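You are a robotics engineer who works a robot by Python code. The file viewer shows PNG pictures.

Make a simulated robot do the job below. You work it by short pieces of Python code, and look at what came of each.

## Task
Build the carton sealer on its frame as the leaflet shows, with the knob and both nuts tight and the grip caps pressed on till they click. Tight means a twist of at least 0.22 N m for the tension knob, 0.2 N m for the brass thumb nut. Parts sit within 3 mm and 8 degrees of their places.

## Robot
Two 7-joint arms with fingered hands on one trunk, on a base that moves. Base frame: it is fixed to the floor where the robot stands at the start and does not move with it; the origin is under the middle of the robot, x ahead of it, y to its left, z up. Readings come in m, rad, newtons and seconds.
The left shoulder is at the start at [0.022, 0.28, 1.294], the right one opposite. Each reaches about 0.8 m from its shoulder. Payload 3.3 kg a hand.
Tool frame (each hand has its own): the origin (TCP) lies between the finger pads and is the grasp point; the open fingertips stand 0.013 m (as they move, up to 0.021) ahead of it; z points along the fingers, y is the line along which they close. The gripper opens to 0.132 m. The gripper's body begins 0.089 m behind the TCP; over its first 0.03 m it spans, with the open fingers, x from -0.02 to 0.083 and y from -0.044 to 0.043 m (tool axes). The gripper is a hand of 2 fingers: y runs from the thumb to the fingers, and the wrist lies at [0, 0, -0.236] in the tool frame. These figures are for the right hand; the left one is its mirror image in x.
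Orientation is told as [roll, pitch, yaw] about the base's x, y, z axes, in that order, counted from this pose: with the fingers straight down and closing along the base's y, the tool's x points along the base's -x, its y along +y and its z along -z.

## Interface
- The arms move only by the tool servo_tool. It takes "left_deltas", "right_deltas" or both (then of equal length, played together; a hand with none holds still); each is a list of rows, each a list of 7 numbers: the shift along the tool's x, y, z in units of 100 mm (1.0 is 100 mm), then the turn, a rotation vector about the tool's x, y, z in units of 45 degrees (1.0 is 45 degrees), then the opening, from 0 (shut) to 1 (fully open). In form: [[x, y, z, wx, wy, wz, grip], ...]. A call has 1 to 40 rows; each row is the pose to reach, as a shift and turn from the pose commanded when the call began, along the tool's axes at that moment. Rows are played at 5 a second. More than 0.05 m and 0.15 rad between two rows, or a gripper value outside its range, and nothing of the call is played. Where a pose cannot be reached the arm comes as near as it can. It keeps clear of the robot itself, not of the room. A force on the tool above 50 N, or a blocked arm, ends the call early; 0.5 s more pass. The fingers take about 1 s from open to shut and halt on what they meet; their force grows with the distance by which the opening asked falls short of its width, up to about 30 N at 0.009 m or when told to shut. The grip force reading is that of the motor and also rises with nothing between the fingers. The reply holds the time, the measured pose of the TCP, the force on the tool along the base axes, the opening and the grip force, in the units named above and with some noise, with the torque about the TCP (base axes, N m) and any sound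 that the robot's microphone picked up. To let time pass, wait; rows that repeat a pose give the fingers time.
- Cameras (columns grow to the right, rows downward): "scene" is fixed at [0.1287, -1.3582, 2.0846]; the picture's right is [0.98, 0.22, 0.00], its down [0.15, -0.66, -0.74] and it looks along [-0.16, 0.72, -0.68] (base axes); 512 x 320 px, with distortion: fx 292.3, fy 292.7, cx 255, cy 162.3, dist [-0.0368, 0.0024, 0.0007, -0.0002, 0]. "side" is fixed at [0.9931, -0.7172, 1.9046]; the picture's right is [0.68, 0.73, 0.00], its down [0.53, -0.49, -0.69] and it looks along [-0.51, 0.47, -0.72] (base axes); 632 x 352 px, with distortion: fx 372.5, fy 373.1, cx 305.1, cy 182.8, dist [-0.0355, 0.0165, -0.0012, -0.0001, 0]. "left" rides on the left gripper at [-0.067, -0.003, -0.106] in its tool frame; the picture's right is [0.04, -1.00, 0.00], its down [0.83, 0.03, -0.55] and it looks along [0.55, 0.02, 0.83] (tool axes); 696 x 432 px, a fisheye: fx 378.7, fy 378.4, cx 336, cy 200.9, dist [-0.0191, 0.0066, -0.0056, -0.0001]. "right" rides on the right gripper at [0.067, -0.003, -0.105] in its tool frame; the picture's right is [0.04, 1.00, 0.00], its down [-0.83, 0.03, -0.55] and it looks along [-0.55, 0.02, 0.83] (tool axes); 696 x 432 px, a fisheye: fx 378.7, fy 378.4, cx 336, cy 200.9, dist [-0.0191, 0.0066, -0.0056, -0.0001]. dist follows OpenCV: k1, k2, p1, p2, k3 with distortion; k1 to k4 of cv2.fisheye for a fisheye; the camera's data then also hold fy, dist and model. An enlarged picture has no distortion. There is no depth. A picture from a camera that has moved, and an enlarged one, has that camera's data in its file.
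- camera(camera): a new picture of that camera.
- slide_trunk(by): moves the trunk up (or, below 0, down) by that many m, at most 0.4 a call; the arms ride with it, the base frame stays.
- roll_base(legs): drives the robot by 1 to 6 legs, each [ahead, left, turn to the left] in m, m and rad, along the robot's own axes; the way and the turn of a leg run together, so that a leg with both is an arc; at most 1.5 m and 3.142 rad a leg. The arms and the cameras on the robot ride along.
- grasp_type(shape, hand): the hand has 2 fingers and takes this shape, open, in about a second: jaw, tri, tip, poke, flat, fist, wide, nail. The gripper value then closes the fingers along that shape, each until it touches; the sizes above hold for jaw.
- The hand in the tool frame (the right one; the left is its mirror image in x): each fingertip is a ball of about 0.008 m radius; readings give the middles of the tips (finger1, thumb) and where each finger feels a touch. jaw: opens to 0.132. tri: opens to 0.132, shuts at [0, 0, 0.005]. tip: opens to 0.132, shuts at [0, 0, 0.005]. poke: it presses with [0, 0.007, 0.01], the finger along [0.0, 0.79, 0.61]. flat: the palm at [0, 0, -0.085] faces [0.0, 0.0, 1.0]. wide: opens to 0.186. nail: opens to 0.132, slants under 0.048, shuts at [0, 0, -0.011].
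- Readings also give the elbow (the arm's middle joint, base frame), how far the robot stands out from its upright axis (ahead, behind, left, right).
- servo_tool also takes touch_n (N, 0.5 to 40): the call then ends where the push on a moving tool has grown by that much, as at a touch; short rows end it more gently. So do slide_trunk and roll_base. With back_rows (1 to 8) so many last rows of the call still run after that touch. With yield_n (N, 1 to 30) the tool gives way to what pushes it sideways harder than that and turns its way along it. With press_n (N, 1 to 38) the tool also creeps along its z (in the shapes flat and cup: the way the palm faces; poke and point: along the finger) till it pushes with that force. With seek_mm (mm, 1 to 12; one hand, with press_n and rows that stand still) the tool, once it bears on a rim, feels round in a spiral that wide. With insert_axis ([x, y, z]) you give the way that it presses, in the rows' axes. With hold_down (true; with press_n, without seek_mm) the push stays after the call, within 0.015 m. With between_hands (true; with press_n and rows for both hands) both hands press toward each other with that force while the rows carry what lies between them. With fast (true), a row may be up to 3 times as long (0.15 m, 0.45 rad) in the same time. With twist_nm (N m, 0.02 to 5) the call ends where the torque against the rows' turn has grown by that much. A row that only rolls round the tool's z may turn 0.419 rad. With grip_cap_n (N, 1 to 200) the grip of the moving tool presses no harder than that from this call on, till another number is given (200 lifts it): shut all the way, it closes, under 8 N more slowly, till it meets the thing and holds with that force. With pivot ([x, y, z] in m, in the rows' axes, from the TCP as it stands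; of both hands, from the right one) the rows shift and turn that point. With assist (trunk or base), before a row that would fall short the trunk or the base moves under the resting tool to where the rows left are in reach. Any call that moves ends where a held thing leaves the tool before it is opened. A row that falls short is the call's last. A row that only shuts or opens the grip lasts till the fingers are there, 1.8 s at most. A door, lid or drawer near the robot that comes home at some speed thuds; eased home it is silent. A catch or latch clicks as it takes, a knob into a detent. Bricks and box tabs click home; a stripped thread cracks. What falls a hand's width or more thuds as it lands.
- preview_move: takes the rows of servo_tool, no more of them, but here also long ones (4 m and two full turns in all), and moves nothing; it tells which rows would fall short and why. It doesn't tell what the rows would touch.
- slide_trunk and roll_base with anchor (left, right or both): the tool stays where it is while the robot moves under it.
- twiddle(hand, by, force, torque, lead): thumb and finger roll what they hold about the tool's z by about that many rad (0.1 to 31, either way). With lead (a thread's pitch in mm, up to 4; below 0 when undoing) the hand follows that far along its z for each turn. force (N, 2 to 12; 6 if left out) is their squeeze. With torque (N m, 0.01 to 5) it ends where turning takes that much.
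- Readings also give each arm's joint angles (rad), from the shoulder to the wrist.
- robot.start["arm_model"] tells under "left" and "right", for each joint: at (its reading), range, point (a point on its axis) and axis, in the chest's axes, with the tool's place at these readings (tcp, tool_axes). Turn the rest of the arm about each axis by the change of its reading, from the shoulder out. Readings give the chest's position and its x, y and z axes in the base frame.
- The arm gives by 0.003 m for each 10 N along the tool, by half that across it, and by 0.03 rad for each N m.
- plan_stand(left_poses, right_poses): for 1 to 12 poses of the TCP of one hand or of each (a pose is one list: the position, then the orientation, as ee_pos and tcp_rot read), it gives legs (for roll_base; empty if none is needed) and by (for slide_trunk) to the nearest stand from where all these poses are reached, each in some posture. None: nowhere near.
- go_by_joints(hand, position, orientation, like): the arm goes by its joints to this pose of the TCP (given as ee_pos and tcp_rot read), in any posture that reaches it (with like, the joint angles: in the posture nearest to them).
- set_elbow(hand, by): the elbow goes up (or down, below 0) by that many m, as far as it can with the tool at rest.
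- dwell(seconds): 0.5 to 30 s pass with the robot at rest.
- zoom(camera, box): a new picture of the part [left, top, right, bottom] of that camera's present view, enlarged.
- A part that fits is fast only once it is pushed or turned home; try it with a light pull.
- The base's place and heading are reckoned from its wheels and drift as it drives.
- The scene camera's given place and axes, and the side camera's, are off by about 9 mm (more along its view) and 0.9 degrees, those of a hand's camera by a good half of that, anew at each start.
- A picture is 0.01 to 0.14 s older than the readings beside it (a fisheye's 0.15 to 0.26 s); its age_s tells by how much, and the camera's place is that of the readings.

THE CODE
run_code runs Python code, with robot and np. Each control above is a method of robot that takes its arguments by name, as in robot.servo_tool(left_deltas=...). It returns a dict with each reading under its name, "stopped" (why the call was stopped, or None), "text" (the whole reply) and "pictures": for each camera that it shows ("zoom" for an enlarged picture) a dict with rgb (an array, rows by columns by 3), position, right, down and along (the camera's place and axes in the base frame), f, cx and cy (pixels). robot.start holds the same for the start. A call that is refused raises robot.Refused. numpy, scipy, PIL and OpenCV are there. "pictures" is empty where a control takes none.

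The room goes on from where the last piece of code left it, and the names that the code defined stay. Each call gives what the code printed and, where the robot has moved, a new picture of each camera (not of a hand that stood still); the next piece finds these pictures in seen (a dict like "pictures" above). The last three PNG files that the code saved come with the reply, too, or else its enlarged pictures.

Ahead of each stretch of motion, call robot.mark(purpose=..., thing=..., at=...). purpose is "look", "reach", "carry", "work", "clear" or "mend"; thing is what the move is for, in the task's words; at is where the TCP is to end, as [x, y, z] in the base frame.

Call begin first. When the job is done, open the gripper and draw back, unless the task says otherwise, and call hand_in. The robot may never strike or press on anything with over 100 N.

Request:
begin()

```text
The code runs in /workdir/runs/start0.
t: 0.0
left_ee_pos: [0.3399, 0.2292, 1.1298]
left_tcp_rot: [0.0, 0.001, 0.0]
left_contact_force: [-1.1, 0.7, -1.0]
left_torque: [0.01, -0.01, 0.02]
left_grip_width: 0.132
left_grip_force: 0.0
left_shape: jaw
left_fingertips: [[-0.0002, 0.0744, 0.0056], [0.0006, -0.0752, 0.0038]]
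left_joint angles: [2.176, 0.571, -1.778, 2.032, -1.459, 0.499, -1.705]
left_elbow: [0.2389, 0.4121, 1.4366]
right_ee_pos: [0.3921, -0.1167, 1.147]
right_tcp_rot: [-0.002, 0.002, 0.0]
right_contact_force: [-0.4, -0.3, -0.1]
right_torque: [0.0, 0.0, 0.0]
right_grip_width: 0.1319
right_grip_force: 0.0
right_shape: jaw
right_fingertips: [[0.0001, 0.0742, 0.0042], [0.0008, -0.0746, 0.0049]]
right_joint angles: [2.239, 0.119, -1.943, 1.553, -1.304, 0.656, 1.4]
right_elbow: [0.2587, -0.2888, 1.4652]
trunk travel left (down, up): [-0.575, 0.186]
robot x, y, heading: [-0.0027, -0.0008, 0.004]
stands out: [0.437, 0.28, 0.478, 0.351]
chest position: [0.0075, 0.0006, 1.2937]
chest axes: [[0.9999, 0.0, -0.0111], [0.0, 1.0, -0.0007], [0.0111, 0.0007, 0.9999]]
at 0 s; pictures: scene, right, left, side
```

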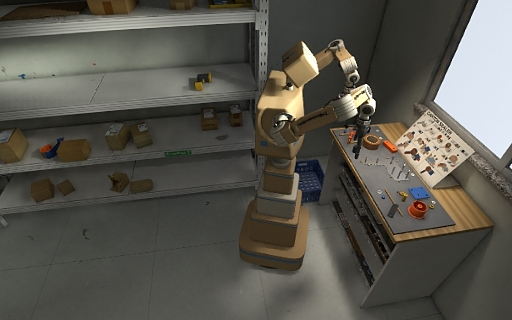

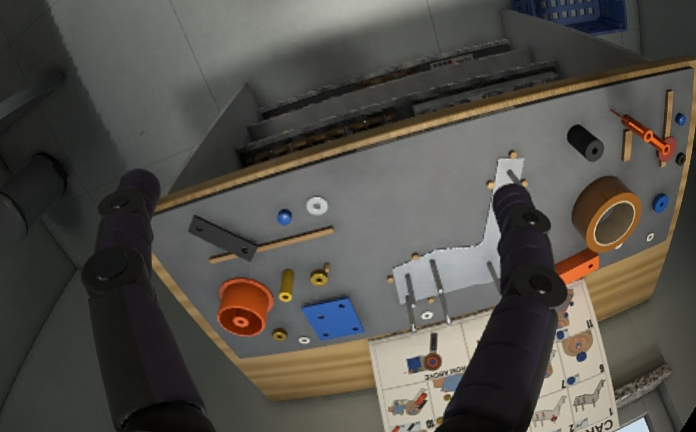

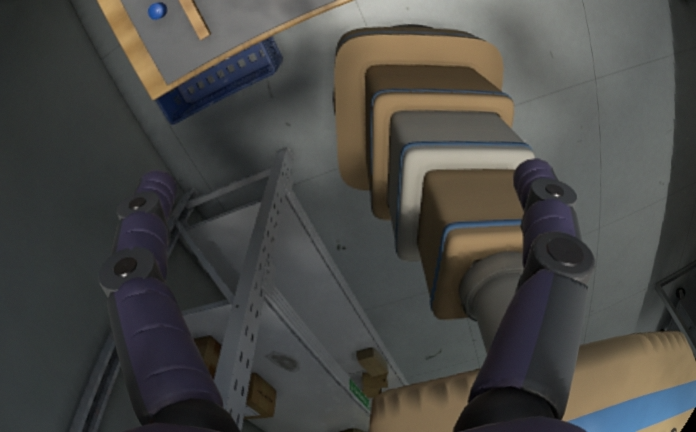

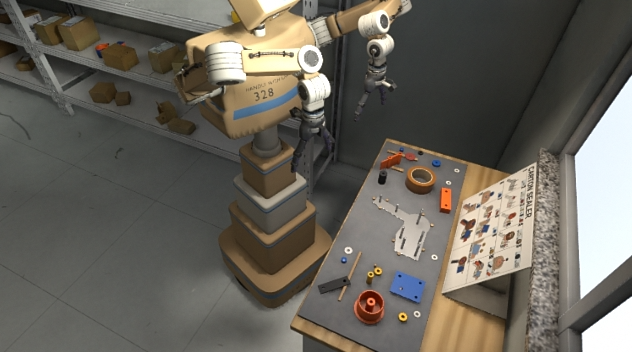

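```python
from PIL import Image
import json
print(robot.start.keys())
for k,v in robot.start['pictures'].items():
    print(k,{a:(b if a!='rgb' else b.shape) for a,b in v.items()})
print(robot.start['arm_model'])
r=robot.zoom(camera='scene',box=[390,100,480,195]); Image.fromarray(r['pictures']['zoom']['rgb']).save('z1.png')
print({a:(b if a!='rgb' else b.shape) for a,b in r['pictures']['zoom'].items()})
r=robot.zoom(camera='side',box=[435,155,545,305]); Image.fromarray(r['pictures']['zoom']['rgb']).save('z2.png')
r=robot.zoom(camera='side',box=[290,130,490,350]); Image.fromarray(r['pictures']['zoom']['rgb']).save('z3.png')
```

```text
dict_keys(['stopped', 'text', 't', 'left_ee_pos', 'left_tcp_rot', 'left_contact_force', 'left_torque', 'left_grip_width', 'left_grip_force', 'left_shape', 'left_fingertips', 'left_joint angles', 'left_elbow', 'right_ee_pos', 'right_tcp_rot', 'right_contact_force', 'right_torque', 'right_grip_width', 'right_grip_force', 'right_shape', 'right_fingertips', 'right_joint angles', 'right_elbow', 'trunk travel left (down, up)', 'robot x, y, heading', 'stands out', 'chest position', 'chest axes', 'pictures', 'arm_model'])
scene {'position': array([ 0.1287, -1.3582,  2.0846]), 'right': array([0.976 , 0.2176, 0.    ]), 'down': array([ 0.147 , -0.6595, -0.7372]), 'along': array([-0.1604,  0.7195, -0.6757]), 'f': 292.3, 'cx': 255.0, 'cy': 162.3, 'fy': 292.7, 'dist': array([-0.0368,  0.0024,  0.0007, -0.0002,  0.    ]), 'model': 'radial', 'age_s': 0.021, 'rgb': (320, 512, 3)}
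right {'position': array([ 0.3252, -0.1182,  1.2523]), 'right': array([-0.041 ,  0.9992, -0.0011]), 'down': array([0.8327, 0.0348, 0.5526]), 'along': array([ 0.5522,  0.0217, -0.8335]), 'f': 378.7, 'cx': 336.0, 'cy': 200.9, 'fy': 378.4, 'dist': array([-0.0191,  0.0066, -0.0056, -0.0001]), 'model': 'fisheye', 'age_s': 0.176, 'rgb': (432, 696, 3)}
left {'position': array([0.406 , 0.2261, 1.2341]), 'right': array([-4.280e-02, -9.991e-01,  4.000e-04]), 'down': array([-0.8309,  0.0358,  0.5553]), 'along': array([-0.5548,  0.0235, -0.8317]), 'f': 378.7, 'cx': 336.0, 'cy': 200.9, 'fy': 378.4, 'dist': array([-0.0191,  0.0066, -0.0056, -0.0001]), 'model': 'fisheye', 'age_s': 0.172, 'rgb': (432, 696, 3)}
side {'position': array([ 0.9931, -0.7172,  1.9046]), 'right': array([0.6839, 0.7295, 0.    ]), 'down': array([ 0.5261, -0.4932, -0.6928]), 'along': array([-0.5055,  0.4739, -0.7211]), 'f': 372.5, 'cx': 305.1, 'cy': 182.8, 'fy': 373.1, 'dist': array([-0.0355,  0.0165, -0.0012, -0.0001,  0.    ]), 'model': 'radial', 'age_s': 0.05, 'rgb': (352, 632, 3)}
{'left': {'at': [2.17625, 0.5709, -1.77884, 2.03156, -1.45979, 0.49882, -1.70554], 'range': [[-1.15192, 2.96706], [-0.40143, 2.56563], [-2.56563, 2.56563], [0.03491, 2.51327], [-1.46608, 1.46608], [-2.00713, 2.00713], [-3.00197, 3.00197]], 'point': [[0.0152, 0.2132, 0.0011], [0.0152, 0.2793, 0.0011], [0.0755, 0.3265, 0.0432], [0.2317, 0.4132, 0.1452], [0.2933, 0.223, 0.1402], [0.3277, 0.2276, 0.0785], [0.3285, 0.2276, 0.0235]], 'axis': [[0.0, -1.0, -0.0007], [-0.5722, -0.0006, 0.8201], [-0.6901, -0.54, -0.4818], [0.4683, 0.1744, -0.8662], [-0.8635, -0.1176, -0.4905], [-0.1344, 0.9909, -0.001], [-0.0139, -0.0009, 0.9999]], 'slides': [False, False, False, False, False, False, False], 'tcp': [0.331, 0.2278, -0.1578], 'tool_axes': [[-0.9999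, -0.0002, -0.0139], [-0.0002, 1.0, 0.0009], [0.0139, 0.0009, -0.9999]]}, 'right': {'at': [2.23856, 0.11851, -1.9429, 1.55352, -1.30359, 0.65694, 1.39993], 'range': [[-1.15192, 2.96706], [-0.40143, 2.56563], [-2.56563, 2.56563], [0.03491, 2.51327], [-1.46608, 1.46608], [-2.00713, 2.00713], [-3.00197, 3.00197]], 'point': [[0.0152, -0.2151, 0.0008], [0.0152, -0.2811, 0.0007], [0.0831, -0.2915, 0.0547], [0.2504, -0.2895, 0.1745], [0.3368, -0.1106, 0.1516], [0.3801, -0.1179, 0.0961], [0.3809, -0.1179, 0.0411]], 'axis': [[0.0, -1.0, -0.0007], [0.6222, 0.0006, -0.7828], [0.7773, -0.1187, 0.6178], [-0.546, 0.3605, 0.7563], [0.7718, -0.1346, 0.6214], [0.1701, 0.9854, 0.0022], [0.0138, -0.0001, -0.9999]], 'slides': [False, False, False, False, False, False, False], 'tcp': [0.3834, -0.118, -0.1402], 'tool_axes': [[-0.9999, 0.0, -0.0138], [0.0, 1.0, -0.0001], [0.0138, -0.0001, -0.9999]]}}
{'position': array([ 0.1287, -1.3582,  2.0846]), 'right': array([0.976 , 0.2176, 0.    ]), 'down': array([ 0.147 , -0.6595, -0.7372]), 'along': array([-0.1604,  0.7195, -0.6757]), 'f': 963.0, 'cx': -348.3, 'cy': 210.3, 'age_s': 0.021, 'rgb': (320, 512, 3)}
at 0 s; pictures: z1.png, z2.png, z3.png
```

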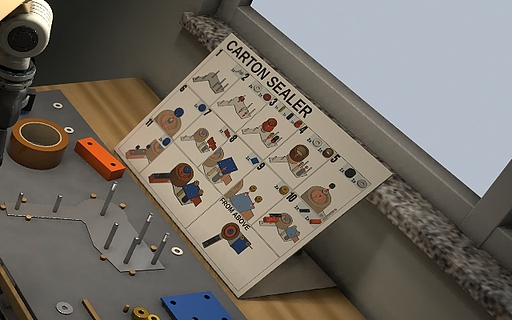

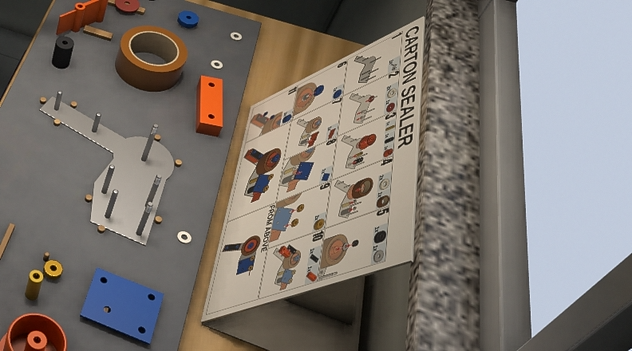

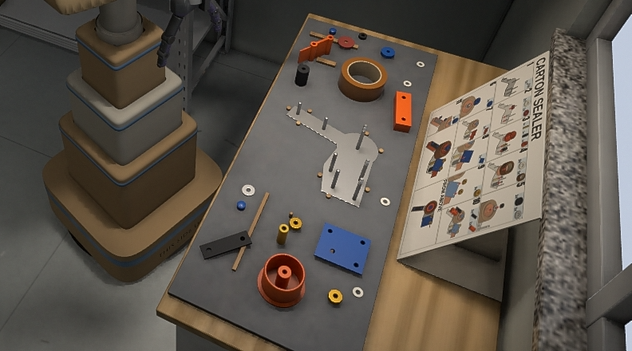

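```python
import cv2
def Z(cam,box,name=None):
    r=robot.zoom(camera=cam,box=[int(b) for b in box]); p=r['pictures']['zoom']
    if name: Image.fromarray(p['rgb']).save(name)
    return p
p=Z('scene',[398,110,478,160],'z1.png'); print(p['f'])
p=Z('scene',[398,140,478,190],'z2.png')
p=Z('right',[370,300,610,432],'z3.png'); print(p['f'])
```

```text
1781.0
692.4
at 0 s; pictures: z1.png, z2.png, z3.png
```

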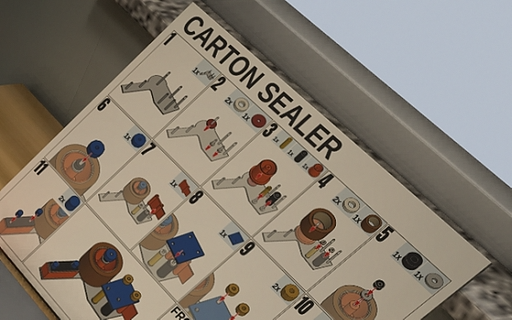

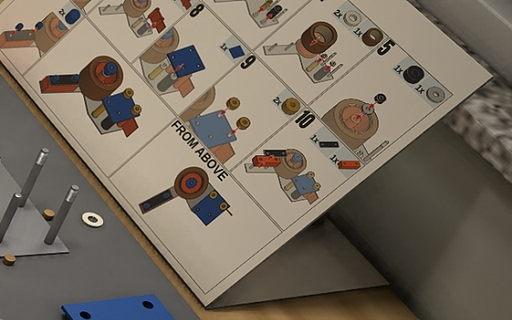

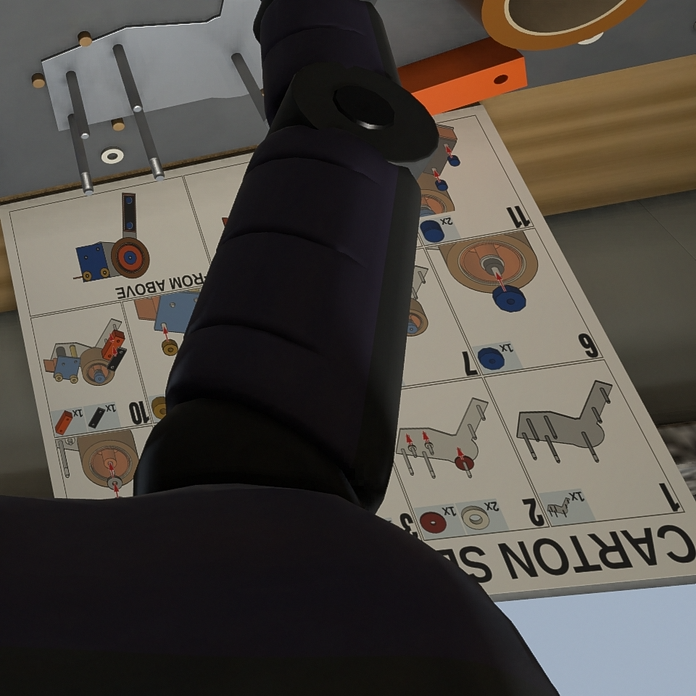

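```python
def ray(p,u,v):
    x=(u-p['cx'])/p['f']; y=(v-p['cy'])/p.get('fy',p['f'])
    m=p.get('model')
    if m=='radial':
        K=np.array([[p['f'],0,p['cx']],[0,p['fy'],p['cy']],[0,0,1]])
        x,y=cv2.undistortPoints(np.array([[[u,v]]],float),K,p['dist'])[0,0]
    elif m=='fisheye':
        K=np.array([[p['f'],0,p['cx']],[0,p['fy'],p['cy']],[0,0,1]])
        x,y=cv2.fisheye.undistortPoints(np.array([[[u,v]]],float),K,p['dist'])[0,0]
    d=p['right']*x+p['down']*y+p['along']
    return np.array(p['position']),d/np.linalg.norm(d)
def proj(p,P):
    P=np.asarray(P,float); sh=P.shape[:-1]
    Q=P.reshape(-1,3)-p['position']
    R=np.array([p['right'],p['down'],p['along']])
    C=Q@np.linalg.inv(R)
    m=p.get('model')
    x=C[:,0]/C[:,2]; y=C[:,1]/C[:,2]
    if m=='radial':
        k1,k2,p1,p2,k3=p['dist']; r2=x*x+y*y; g=1+k1*r2+k2*r2**2+k3*r2**3
        x,y=x*g+2*p1*x*y+p2*(r2+2*x*x), y*g+p1*(r2+2*y*y)+2*p2*x*y
    elif m=='fisheye':
        r=np.hypot(C[:,0],C[:,1]); th=np.arctan2(r,C[:,2]); k=p['dist']
        td=th*(1+k[0]*th**2+k[1]*th**4+k[2]*th**6+k[3]*th**8)
        x=td*C[:,0]/np.maximum(r,1e-12); y=td*C[:,1]/np.maximum(r,1e-12)
    return np.stack([p['f']*x+p['cx'],p.get('fy',p['f'])*y+p['cy']],-1).reshape(sh+(2,))
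def tri(obs):
    A=np.zeros((3,3));b=np.zeros(3);rs=[]
    for p,u,v in obs:
        o,d=ray(p,u,v);M=np.eye(3)-np.outer(d,d);A+=M;b+=M@o;rs.append((M,o))
    X=np.linalg.solve(A,b)
    return X,[round(float(np.linalg.norm(M@(X-o))),4) for M,o in rs]
def onz(p,u,v,z):
    o,d=ray(p,u,v); return o+d*(z-o[2])/d[2]
np.set_printoptions(precision=4,suppress=True)
S0=robot.start['pictures']
pa=Z('scene',[390,100,480,195]); pb=Z('side',[435,155,545,305])
TL=tri([(pa,232,33),(pb,425,16)]);TR=tri([(pa,394,169),(pb,412,261)]);BR=tri([(pa,238,298),(pb,202,322)]);BL=tri([(pa,113,149),(pb,250,104)])
print(TL,TR,BR,BL)
def rectify(cam,corners,W=1500,H=1100,step=60):
    TL,TR,BR,BL=corners
    s,t=np.meshgrid((np.arange(W)+.5)/W,(np.arange(H)+.5)/H)
    P=(1-t[...,None])*((1-s[...,None])*TL+s[...,None]*TR)+t[...,None]*((1-s[...,None])*BL+s[...,None]*BR)
    return mosaic(cam,P)
def mosaic(cam,P,mag=6):
    base=robot.camera(camera=cam)['pictures'][cam]
    h,w=base['rgb'].shape[:2]
    uv=proj(base,P)
    bw,bh=int(w/mag),int(h/mag)
    if cam in('left','right'): bh=bw
    u0,u1=max(0,uv[...,0].min()),min(w,uv[...,0].max()); v0,v1=max(0,uv[...,1].min()),min(h,uv[...,1].max())
    out=np.zeros(P.shape[:2]+(3,),np.float32); wt=np.zeros(P.shape[:2],np.float32)
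    nu=max(1,int(np.ceil((u1-u0)/(bw*.75)))); nv=max(1,int(np.ceil((v1-v0)/(bh*.75))))
    for i in range(nu):
        for j in range(nv):
            cu=u0+(i+.5)*(u1-u0)/nu; cv=v0+(j+.5)*(v1-v0)/nv
            l=int(np.clip(cu-bw/2,0,w-bw)); t=int(np.clip(cv-bh/2,0,h-bh))
            z=Z(cam,[l,t,l+bw,t+bh]); q=proj(z,P).astype(np.float32); zh,zw=z['rgb'].shape[:2]
            im=cv2.remap(z['rgb'],q[...,0],q[...,1],cv2.INTER_CUBIC)
            m=np.clip(np.minimum(np.minimum(q[...,0],zw-1-q[...,0]),np.minimum(q[...,1],zh-1-q[...,1]))-2,0,30)
            out+=im*m[...,None]; wt+=m
    return (out/np.maximum(wt,1e-6)[...,None]).astype(np.uint8)
C=[TL[0],TR[0],BR[0],BL[0]]
Lsc=rectify('scene',C); Lsi=rectify('side',C)
Image.fromarray(Lsc).save('z1.png');Image.fromarray(Lsi).save('z2.png')
```

```text
(array([0.8673, 0.4327, 1.0889]), [0.0008, 0.0008]) (array([1.0222, 0.0303, 1.1007]), [0.0064, 0.0064]) (array([ 0.8822, -0.0273,  0.8334]), [0.0023, 0.0023]) (array([0.7221, 0.3676, 0.8316]), [0.0004, 0.0004])
at 0 s; pictures: z1.png, z2.png
```

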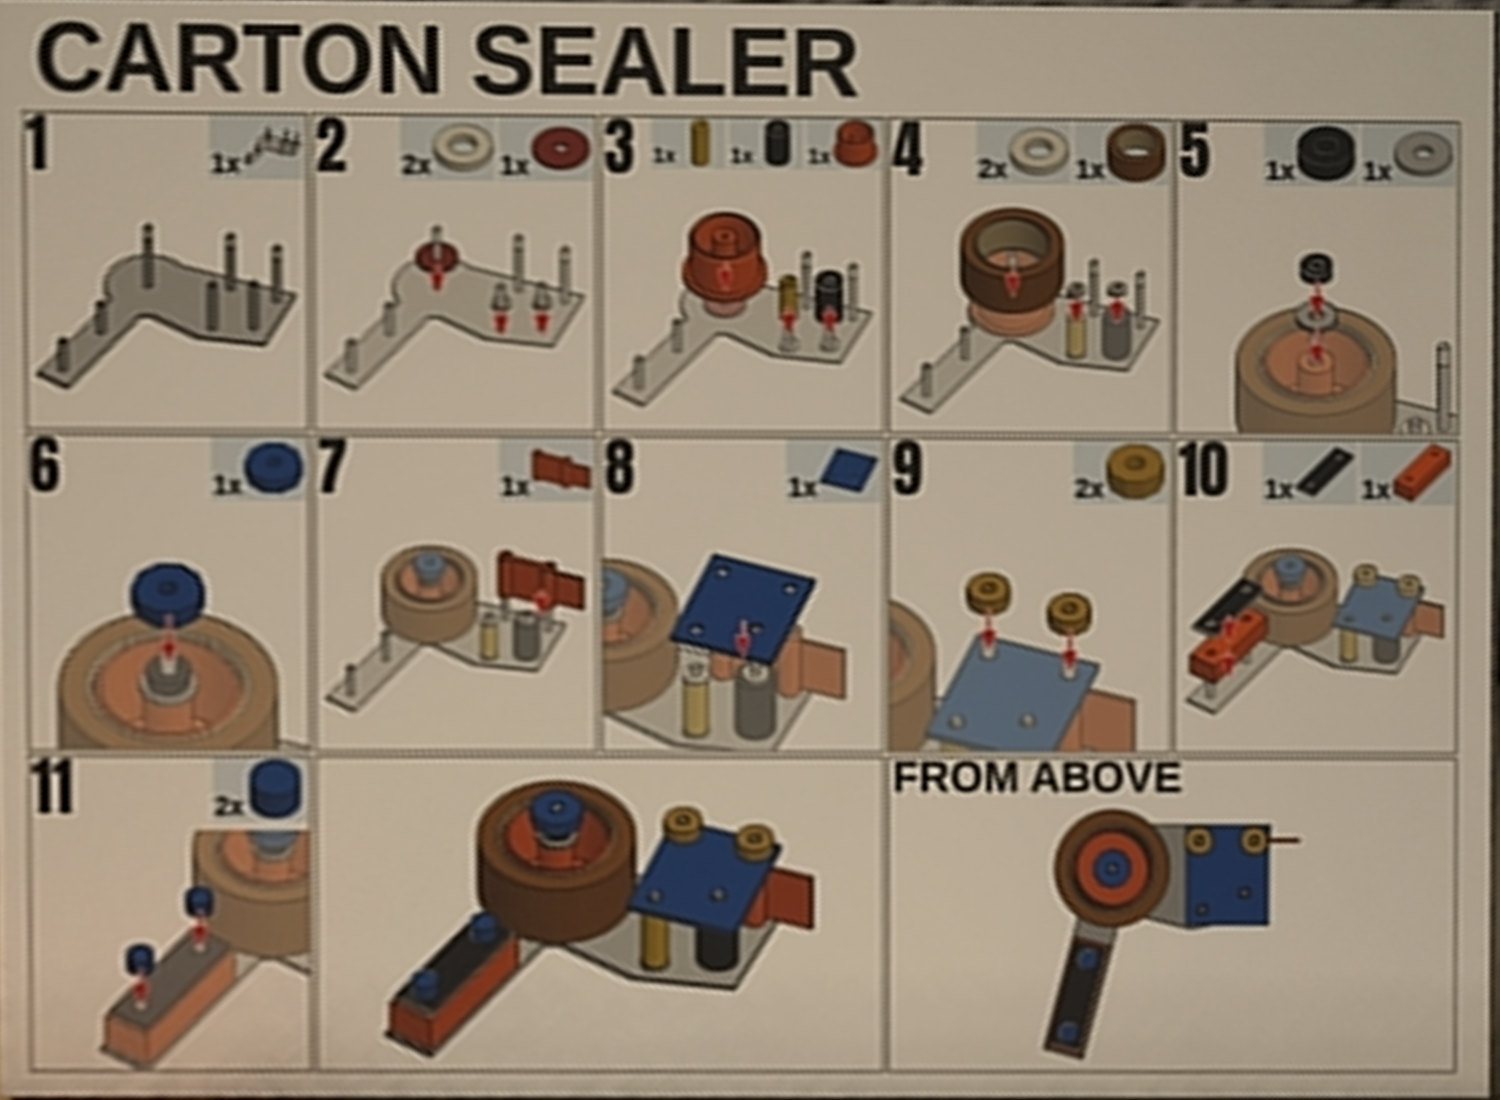

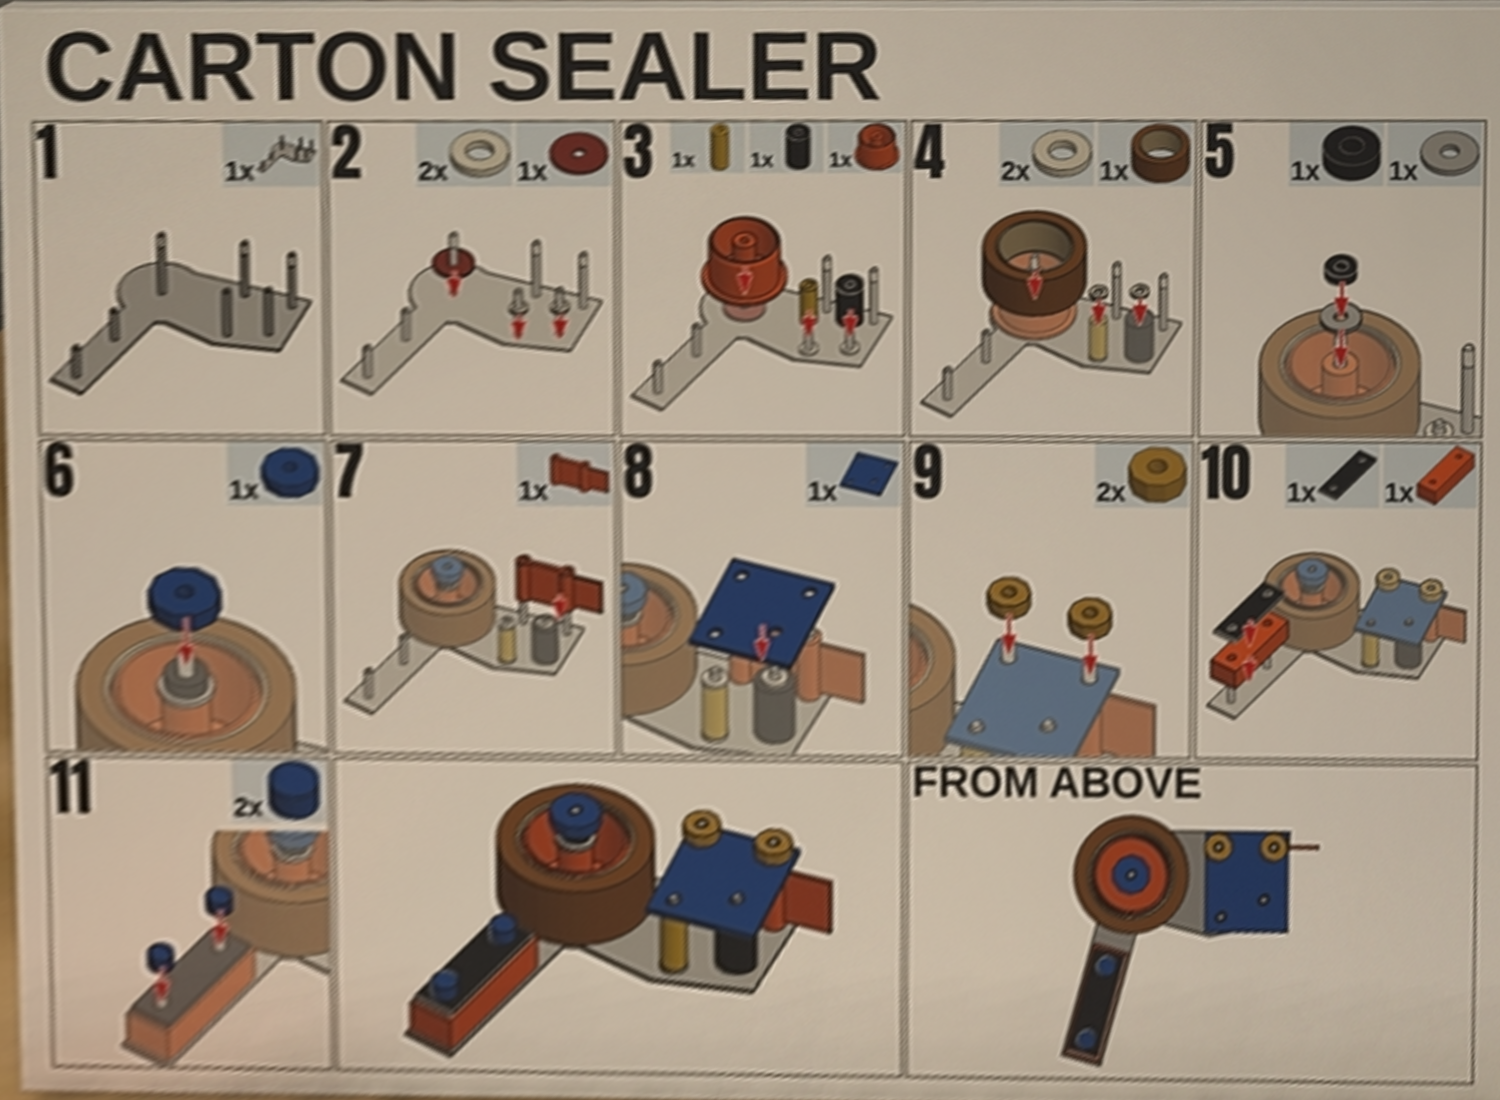

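```python
def virt(cam,box,scale=6):
    # virtual pinhole mosaic of the camera over a pixel box
    base=robot.camera(camera=cam)['pictures'][cam]
    l,t,r,b=box
    o,dc=ray(base,(l+r)/2,(t+b)/2)
    rt=base['right']-dc*(base['right']@dc); rt/=np.linalg.norm(rt); dn=np.cross(dc,rt)
    f=base['f']*scale; W=int((r-l)*scale); H=int((b-t)*scale)
    v=dict(position=np.array(o),right=rt,down=dn,along=dc,f=f,cx=(W-1)/2,cy=(H-1)/2)
    uu,vv=np.meshgrid(np.arange(W),np.arange(H))
    P=o+dc+((uu-v['cx'])/f)[...,None]*rt+((vv-v['cy'])/f)[...,None]*dn
    v['rgb']=mosaic(cam,P)
    return v
def save(v,name): Image.fromarray(v['rgb'] if isinstance(v,dict) else v).save(name)
Vside=virt('side',[295,130,475,350],6); save(Vside,'z1.png')
Vscene=virt('scene',[325,115,465,240],8); save(Vscene,'z2.png')
Vr1=virt('right',[170,170,480,370],4); save(Vr1,'z3.png')
```

```text
at 0 s; pictures: z1.png, z2.png, z3.png
```

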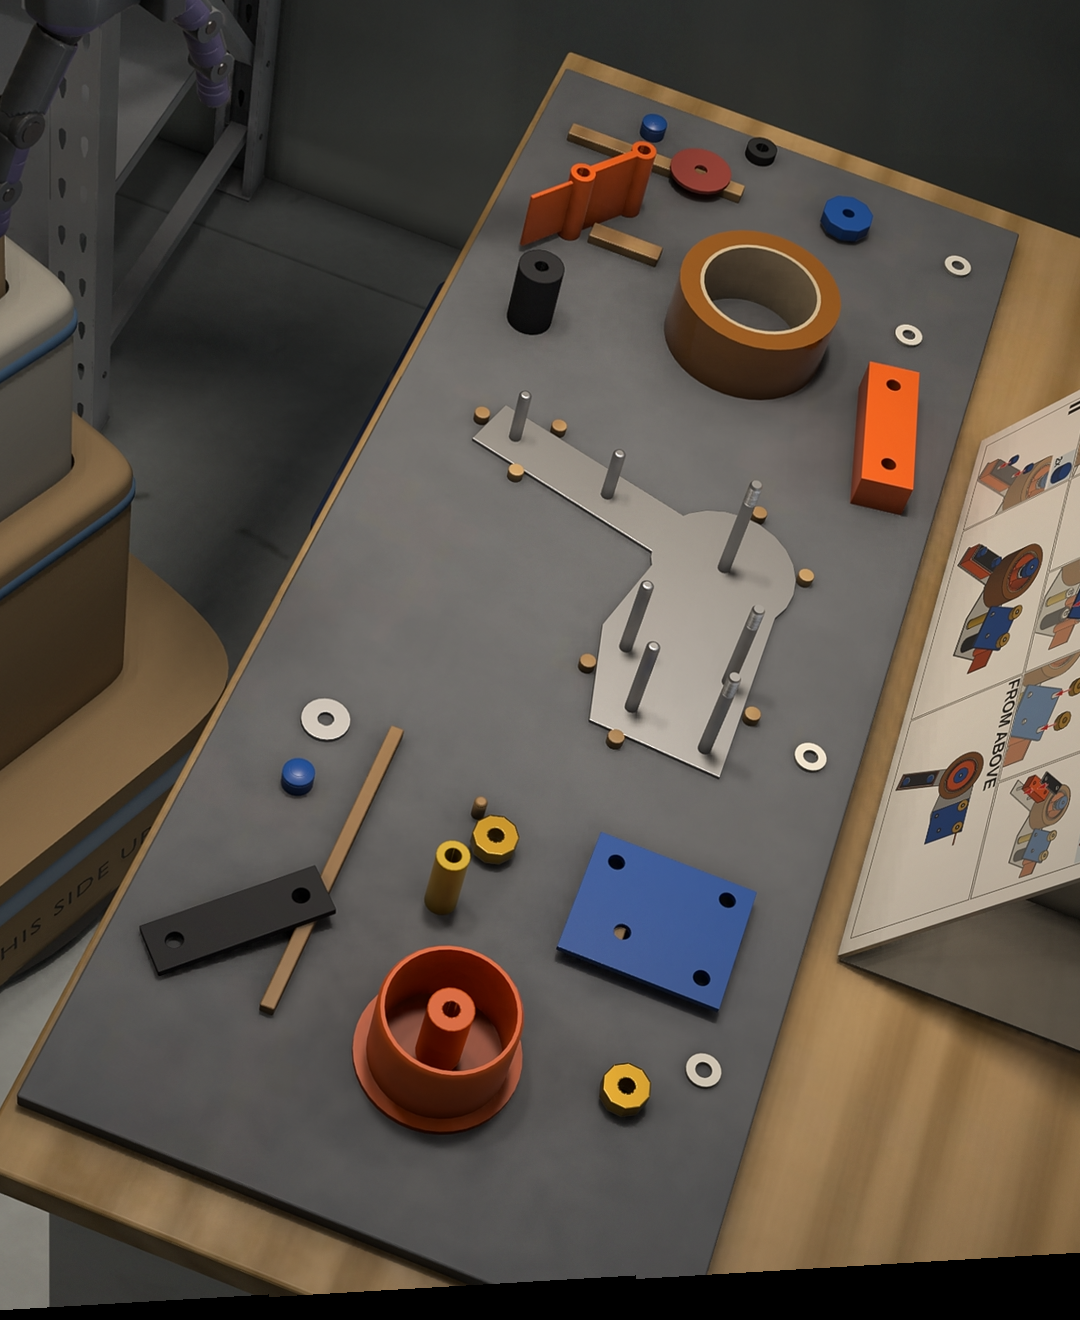

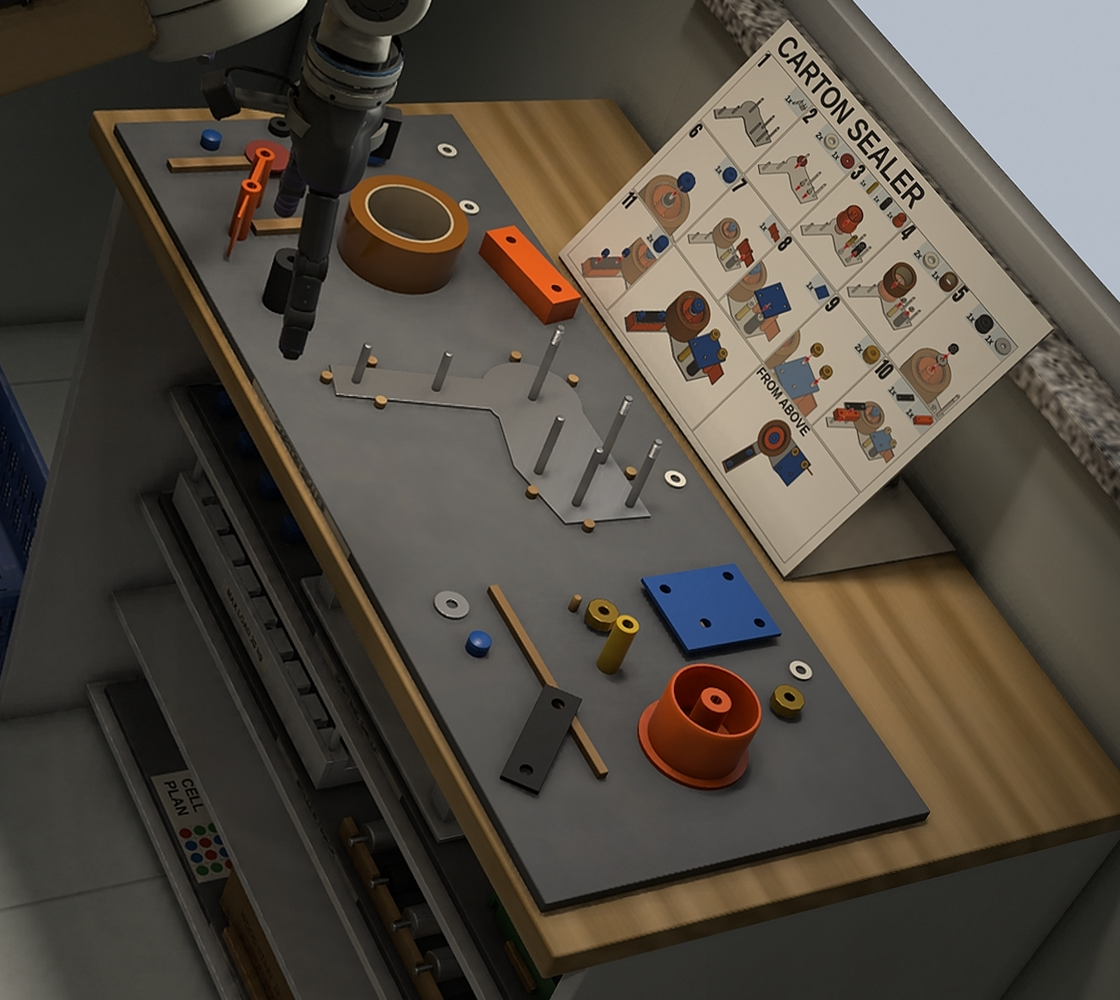

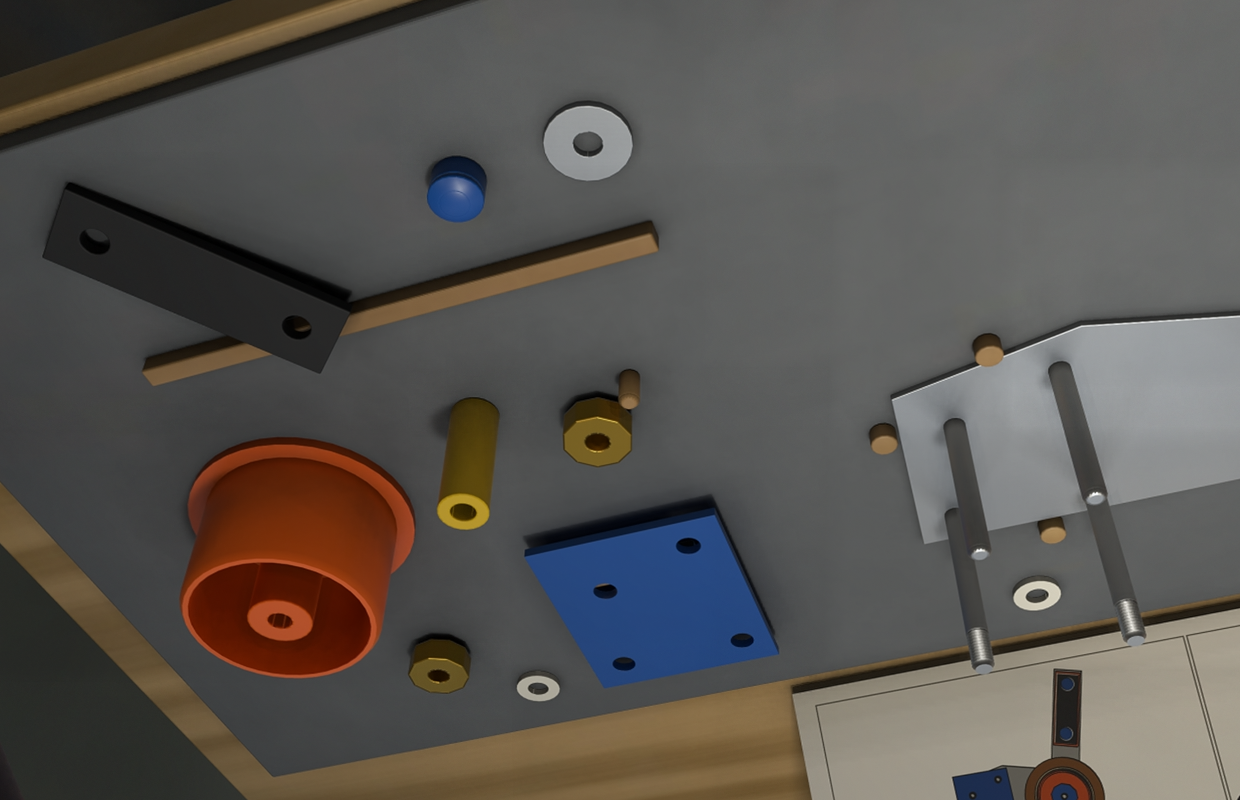

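```python
Vr2=virt('right',[470,70,696,300],5); save(Vr2,'z1.png')
Vl=virt('left',[110,0,260,100],5); save(Vl,'z2.png')
```

```text
at 0 s; pictures: z1.png, z2.png
```

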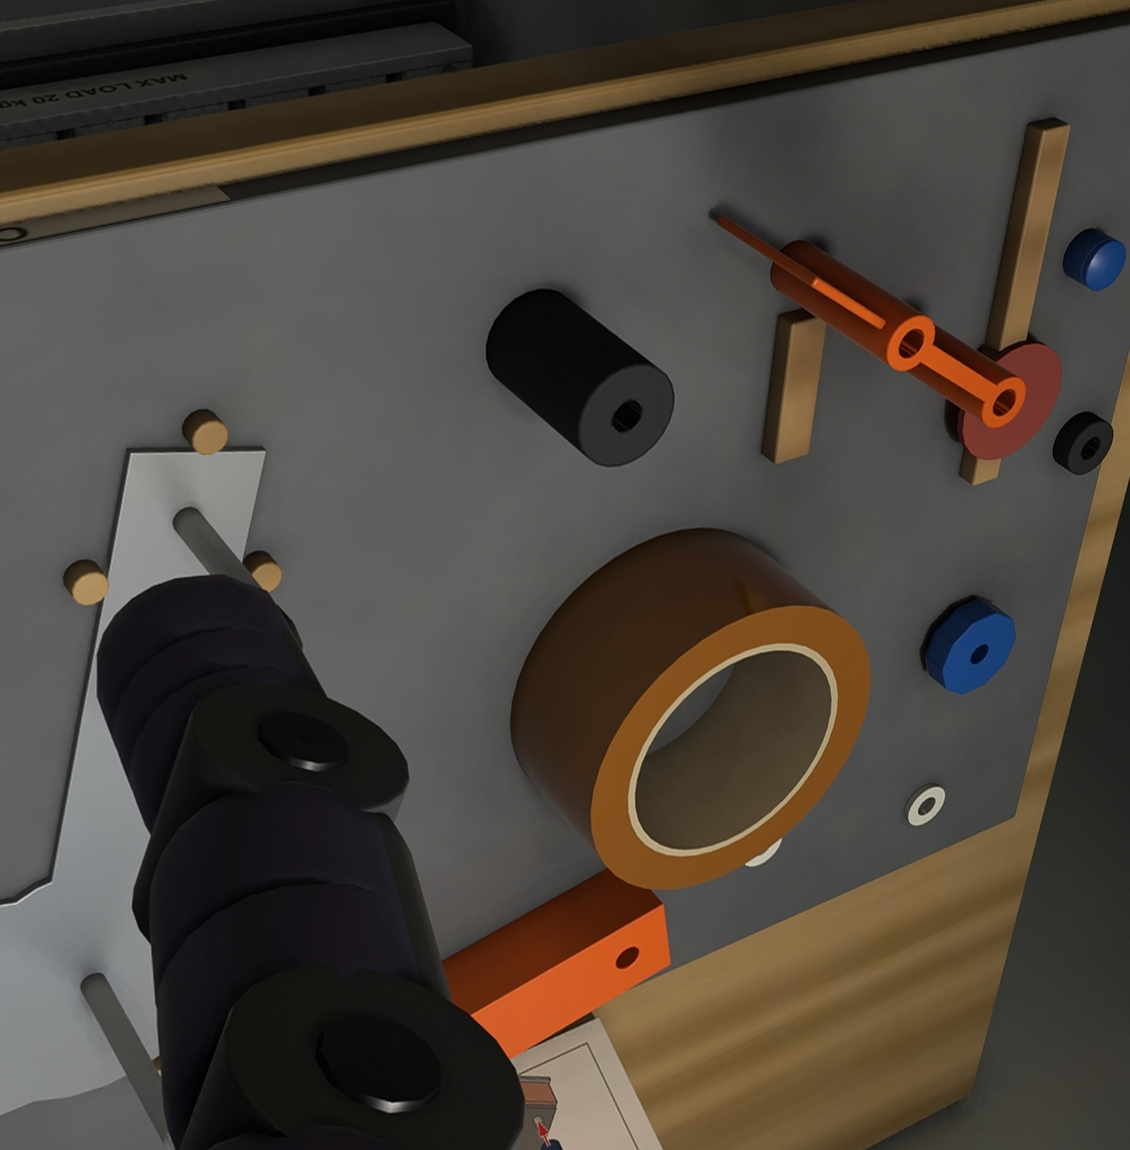

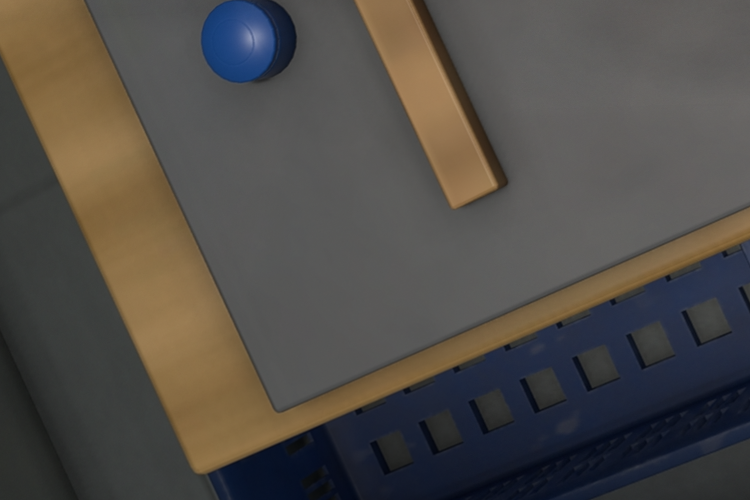

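```python
from scipy.spatial.transform import Rotation as Rot
from scipy.optimize import least_squares
R0=np.diag([-1.,1,-1])
def Rtool(rpy): return Rot.from_euler('xyz',rpy).as_matrix()@R0
def rpy_of(R): return Rot.from_matrix(R@R0).as_euler('xyz')
obs_side=dict(capL=(653,123),rubber=(761,147),disc=(701,169),knob=(848,213),W4=(957,265),W3=(908,334),shE=(644,149),shM=(583,172),blk=(541,266),gh1=(893,385),gh2=(888,463),
 p1t=(526,395),p1b=(516,437),p2t=(620,453),p2b=(608,495),St=(756,484),Sb=(726,569),At=(648,585),Ab=(626,648),Bt=(654,645),Bb=(632,709),Q1t=(759,609),Q2t=(735,677),Q2b=(705,751),
 W1=(810,756),W2=(703,1070),steel=(325,718),capR=(297,771),nut1=(495,835),nut2=(626,1086),brass=(453,855),hub=(451,1008),cA=(616,862),cQ1=(727,900),cQ2=(701,978),cB=(622,932),bp1=(174,939),bp2=(300,895),m1=(567,68),m2=(1018,235),m4=(18,1098))
obs_scene=dict(capL=(211,136),W4=(447,150),W3=(469,207),shE=(264,152),shM=(251,186),gh1=(511,240),gh2=(556,288),p1t=(367,347),p1b=(357,380),p2t=(448,354),p2b=(438,388),St=(560,328),Sb=(534,398),At=(560,419),Ab=(539,471),Bt=(600,451),Bb=(578,504),Q1t=(628,398),Q2t=(658,442),Q2b=(632,504),
 W1=(675,479),W2=(800,670),steel=(451,604),capR=(479,640),nut1=(602,609),nut2=(788,697),brass=(627,623),hub=(716,699),cA=(665,589),cQ1=(728,576),cQ2=(760,622),cB=(706,623),bp1=(526,769),bp2=(558,703),m1=(115,123),m2=(452,114),m4=(543,904),m3=(928,814))
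obs_r1=dict(steel=(588,143),capR=(456,196),nut1=(597,441),nut2=(438,675),brass=(463,511),hub=(280,620),W2=(538,687),W1=(1037,595),cA=(688,545),cQ1=(742,640),cQ2=(624,663),cB=(605,591),bp1=(95,241),bp2=(297,327),At=(1096,497),Ab=(1059,371),Bt=(980,553),Bb=(954,427),Q1t=(1135,640),Q2t=(984,668),m3=(274,775))
obs_r2=dict(blk=(627,415),shM=(911,343),shE=(1004,399),capL=(1100,262),rubber=(1090,447),knob=(980,654),W4=(926,805),gh1=(627,957),p1b=(187,520),Sb=(93,985),m2=(1015,817))
obs_l=dict(capL=(240,41),m1=(277,411))
views=[('side',Vside,obs_side),('scene',Vscene,obs_scene),('right',Vr1,obs_r1),('right',Vr2,obs_r2),('left',Vl,obs_l)]
names=sorted({k for _,_,o in views for k in o})
X0={}
for n in names:
    ob=[(v,*o[n]) for _,v,o in views if n in o]
    X0[n]=tri(ob)[0] if len(ob)>1 else onz(*ob[0],0.845)
cams=['side','scene','right','left']
def adj(v,d):
    Rm=Rot.from_rotvec(d[3:]).as_matrix()
    w=dict(v); w['position']=v['position']+d[:3]
    for k in('right','down','along'): w[k]=Rm@v[k]
    return w
def res(x):
    D={c:x[6*i:6*i+6] for i,c in enumerate(cams)}; P={n:x[24+3*i:27+3*i] for i,n in enumerate(names)}
    r=[]
    for c,v,o in views:
        w=adj(v,D[c]); ks=list(o)
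        r+=list(((proj(w,np.array([P[k] for k in ks]))-np.array([o[k] for k in ks]))/1.0).ravel())
    for c in cams:
        s=1 if c in('side','scene') else .55
        r+=list(D[c][:3]/(0.006*s))+list(D[c][3:]/(0.009*s))
    for g in (['m1','m2','m3','m4'],['W1','W2','W3','W4'],['p1b','p2b','Sb','Ab','Bb','Q2b']):
        zm=np.mean([P[k][2] for k in g]); r+=[(P[k][2]-zm)/0.0004 for k in g]
    for a in('p1','p2','S','A','B','Q2'): r+=list((P[a+'t']-P[a+'b'])[:2]/0.0005)
    r.append((P['disc'][2]-P['m1'][2]-0.011)/0.003)
    return np.array(r)
sol=least_squares(res,np.concatenate([np.zeros(24)]+[X0[n] for n in names]),x_scale=0.001)
print(np.sqrt(np.mean(sol.fun**2)))
D0={c:sol.x[6*i:6*i+6] for i,c in enumerate(cams)}; P0={n:sol.x[24+3*i:27+3*i] for i,n in enumerate(names)}
print(D0)
zm=np.mean([P0[k][2] for k in['m1','m2','m3','m4']])
for n in names: print(n,P0[n],round((P0[n][2]-zm)*1000,1))
```

```text
0.5020554152197831
{'side': array([ 0.0023, -0.0008, -0.0045,  0.0048,  0.0014, -0.0035]), 'scene': array([ 0.0054,  0.0017,  0.0013,  0.0032,  0.0038, -0.0081]), 'right': array([-0.0055, -0.0018,  0.0006,  0.0005,  0.0083,  0.005 ]), 'left': array([ 0.0032,  0.0016,  0.0004,  0.0019, -0.0014, -0.0042])}
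Ab [0.6757 0.0357 0.8564] 5.1
At [0.6755 0.036  0.917 ] 65.7
Bb [0.7053 0.0039 0.8562] 4.9
Bt [0.7048 0.0041 0.9172] 65.9
Q1t [0.7338 0.0613 0.9288] 77.5
Q2b [0.7535 0.0126 0.8563] 4.9
Q2t [0.753  0.0129 0.9285] 77.2
Sb [0.6808 0.1291 0.8561] 4.8
St [0.6802 0.1291 0.936 ] 84.7
W1 [0.8    0.0549 0.8556] 4.3
W2 [ 0.8748 -0.15    0.8556] 4.3
W3 [0.6462 0.3898 0.8555] 4.2
W4 [0.6317 0.475  0.8554] 4.1
blk [0.4614 0.2021 0.9015] 50.1
bp1 [ 0.6283 -0.2919  0.8617] 10.4
bp2 [ 0.6582 -0.2287  0.8668] 15.5
brass [ 0.7091 -0.1713  0.902 ] 50.7
cA [ 0.7652 -0.09    0.8652] 13.9
cB [ 0.7948 -0.1217  0.8653] 14.0
cQ1 [ 0.824  -0.0642  0.8651] 13.8
cQ2 [ 0.8427 -0.1127  0.8651] 13.8
capL [0.4021 0.4125 0.8618] 10.5
capR [ 0.6031 -0.1724  0.8646] 13.3
disc [0.4542 0.401  0.8624] 11.1
gh1 [0.6731 0.3188 0.8782] 26.9
gh2 [0.7094 0.2593 0.8785] 27.2
hub [ 0.7677 -0.2411  0.9063] 55.0
knob [0.5531 0.4443 0.8668] 15.5
m1 [0.3169 0.4193 0.8514] 0.1
m2 [0.6436 0.544  0.8513] 0.0
m3 [ 0.959  -0.2789  0.8513] -0.0
m4 [ 0.6332 -0.4034  0.8512] -0.1
nut1 [ 0.7071 -0.1261  0.8678] 16.5
nut2 [ 0.8522 -0.1918  0.8672] 15.9
p1b [0.524  0.113  0.8562] 4.9
p1t [0.5238 0.1131 0.8945] 43.2
p2b [0.5942 0.1202 0.8563] 5.0
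p2t [0.5937 0.1203 0.8954] 44.1
rubber [0.4681 0.4562 0.8611] 9.8
shE [0.4393 0.3378 0.9069] 55.6
shM [0.4269 0.2867 0.9077] 56.4
steel [ 0.5867 -0.1313  0.857 ] 5.7
at 0 s; pictures: none, as the robot has not moved
```

```python
U=(P0['m2']-P0['m1']);U[2]=0;U/=np.linalg.norm(U);V=np.array([-U[1],U[0],0]);HB=np.arctan2(U[1],U[0]);print(HB)
def bench(P): d=np.asarray(P)-P0['m1']; return np.array([d@U,d@V,d[2]])
for n in names: print(n,np.round(bench(P0[n])*1000,1))
def pose(P,yaw,dz=0): return [float(P[0]),float(P[1]),float(P[2]+dz),0,0,float(yaw)]
for lab,kw in [('R frame',dict(right_poses=[pose(P0[k],HB) for k in['At','Bt','Q1t','Q2t','St','Ab']])),
  ('L frame',dict(left_poses=[pose(P0[k],HB) for k in['At','Bt','Q1t','Q2t','St','Ab']])),
  ('R all right',dict(right_poses=[pose(P0[k],HB) for k in['At','Q1t','Q2t','St','W1','W2','nut2','hub','bp1','p1t']])),
  ('L all left',dict(left_poses=[pose(P0[k],HB) for k in['At','Bt','Q1t','Q2t','St','W3','W4','capL','blk']])),
  ('both',dict(left_poses=[pose(P0[k],HB) for k in['At','Bt','Q1t','Q2t','St','W3','W4','capL','blk']],right_poses=[pose(P0[k],HB) for k in['At','Q1t','Q2t','St','W1','W2','nut2','hub','bp1','p1t']]))]:
    try:
        r=robot.plan_stand(**kw); print(lab,r['text'])
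    except Exception as e: print(lab,e)
```

```text
0.36467839746864356
Ab [ 198.5 -486.3    5. ]
At [ 198.3 -486.    65.6]
Bb [ 214.7 -526.6    4.8]
Bt [ 214.3 -526.2   65.8]
Q1t [ 261.8 -483.2   77.4]
Q2b [ 262.9 -535.7    4.9]
Q2t [ 262.5 -535.2   77.1]
Sb [ 236.5 -400.9    4.7]
St [ 236.  -400.7   84.6]
W1 [ 321.4 -512.7    4.2]
W2 [ 318.2 -730.8    4.2]
W3 [ 297.1 -144.9    4.1]
W4 [313.9 -60.2   4. ]
blk [  57.6 -254.4   50.1]
bp1 [  37.3 -775.5   10.3]
bp2 [  87.8 -727.1   15.4]
brass [ 155.9 -691.6   50.6]
cA [ 237.2 -635.7   13.8]
cB [ 253.6 -675.9   13.9]
cQ1 [ 301.4 -632.6   13.7]
cQ2 [ 301.5 -684.6   13.7]
capL [ 77.2 -36.7  10.4]
capR [  56.4 -654.8   13.2]
disc [121.7 -66.   11. ]
gh1 [ 297.  -221.    26.8]
gh2 [ 309.7 -289.4   27.1]
hub [ 185.6 -777.8   54.9]
knob [229.6 -60.9  15.4]
m1 [0. 0. 0.]
m2 [349.7   0.   -0.1]
m3 [ 350.9 -881.3   -0.1]
m4 [   2.1 -881.4   -0.2]
nut1 [ 170.  -648.7   16.4]
nut2 [ 282.2 -761.8   15.8]
p1b [  84.2 -359.9    4.8]
p1t [  84.1 -359.8   43.1]
p2b [ 152.4 -378.3    4.9]
p2t [ 152.  -378.1   44. ]
rubber [154.5 -19.4   9.7]
shE [  85.3 -119.8   55.5]
shM [  55.5 -163.1   56.3]
steel [  55.8 -610.6    5.6]
R frame legs: [[0.225, 0.075, 0.0], [0.0, 0.0, 0.524]]
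by: 0.0
L frame legs: [[0.3, -0.225, 0.0]]
by: 0.0
R all right legs: [[0.225, 0.0, 0.0], [0.0, 0.0, 1.047]]
by: 0.0
L all left legs: [[0.3, 0.0, 0.0], [0.0, 0.0, -0.524]]
by: 0.1
both legs: None
by: None
at 0 s; pictures: scene, side
```

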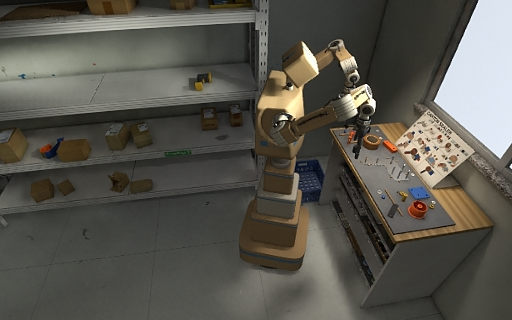

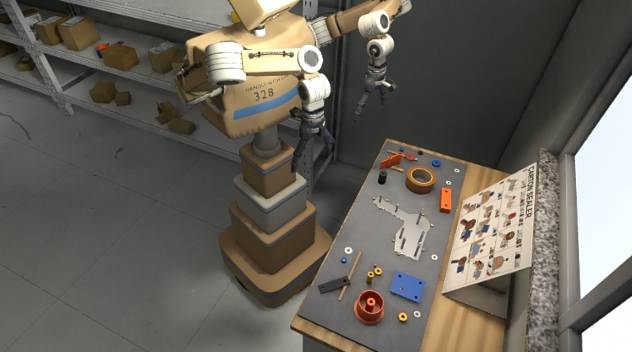

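```python
v=virt('side',[270,0,420,190],6); save(v,'z1.png')
v=virt('scene',[220,30,420,320],4); save(v,'z2.png')
v=virt('side',[200,130,400,350],4); save(v,'z3.png')
```

```text
at 0 s; pictures: z1.png, z2.png, z3.png
```

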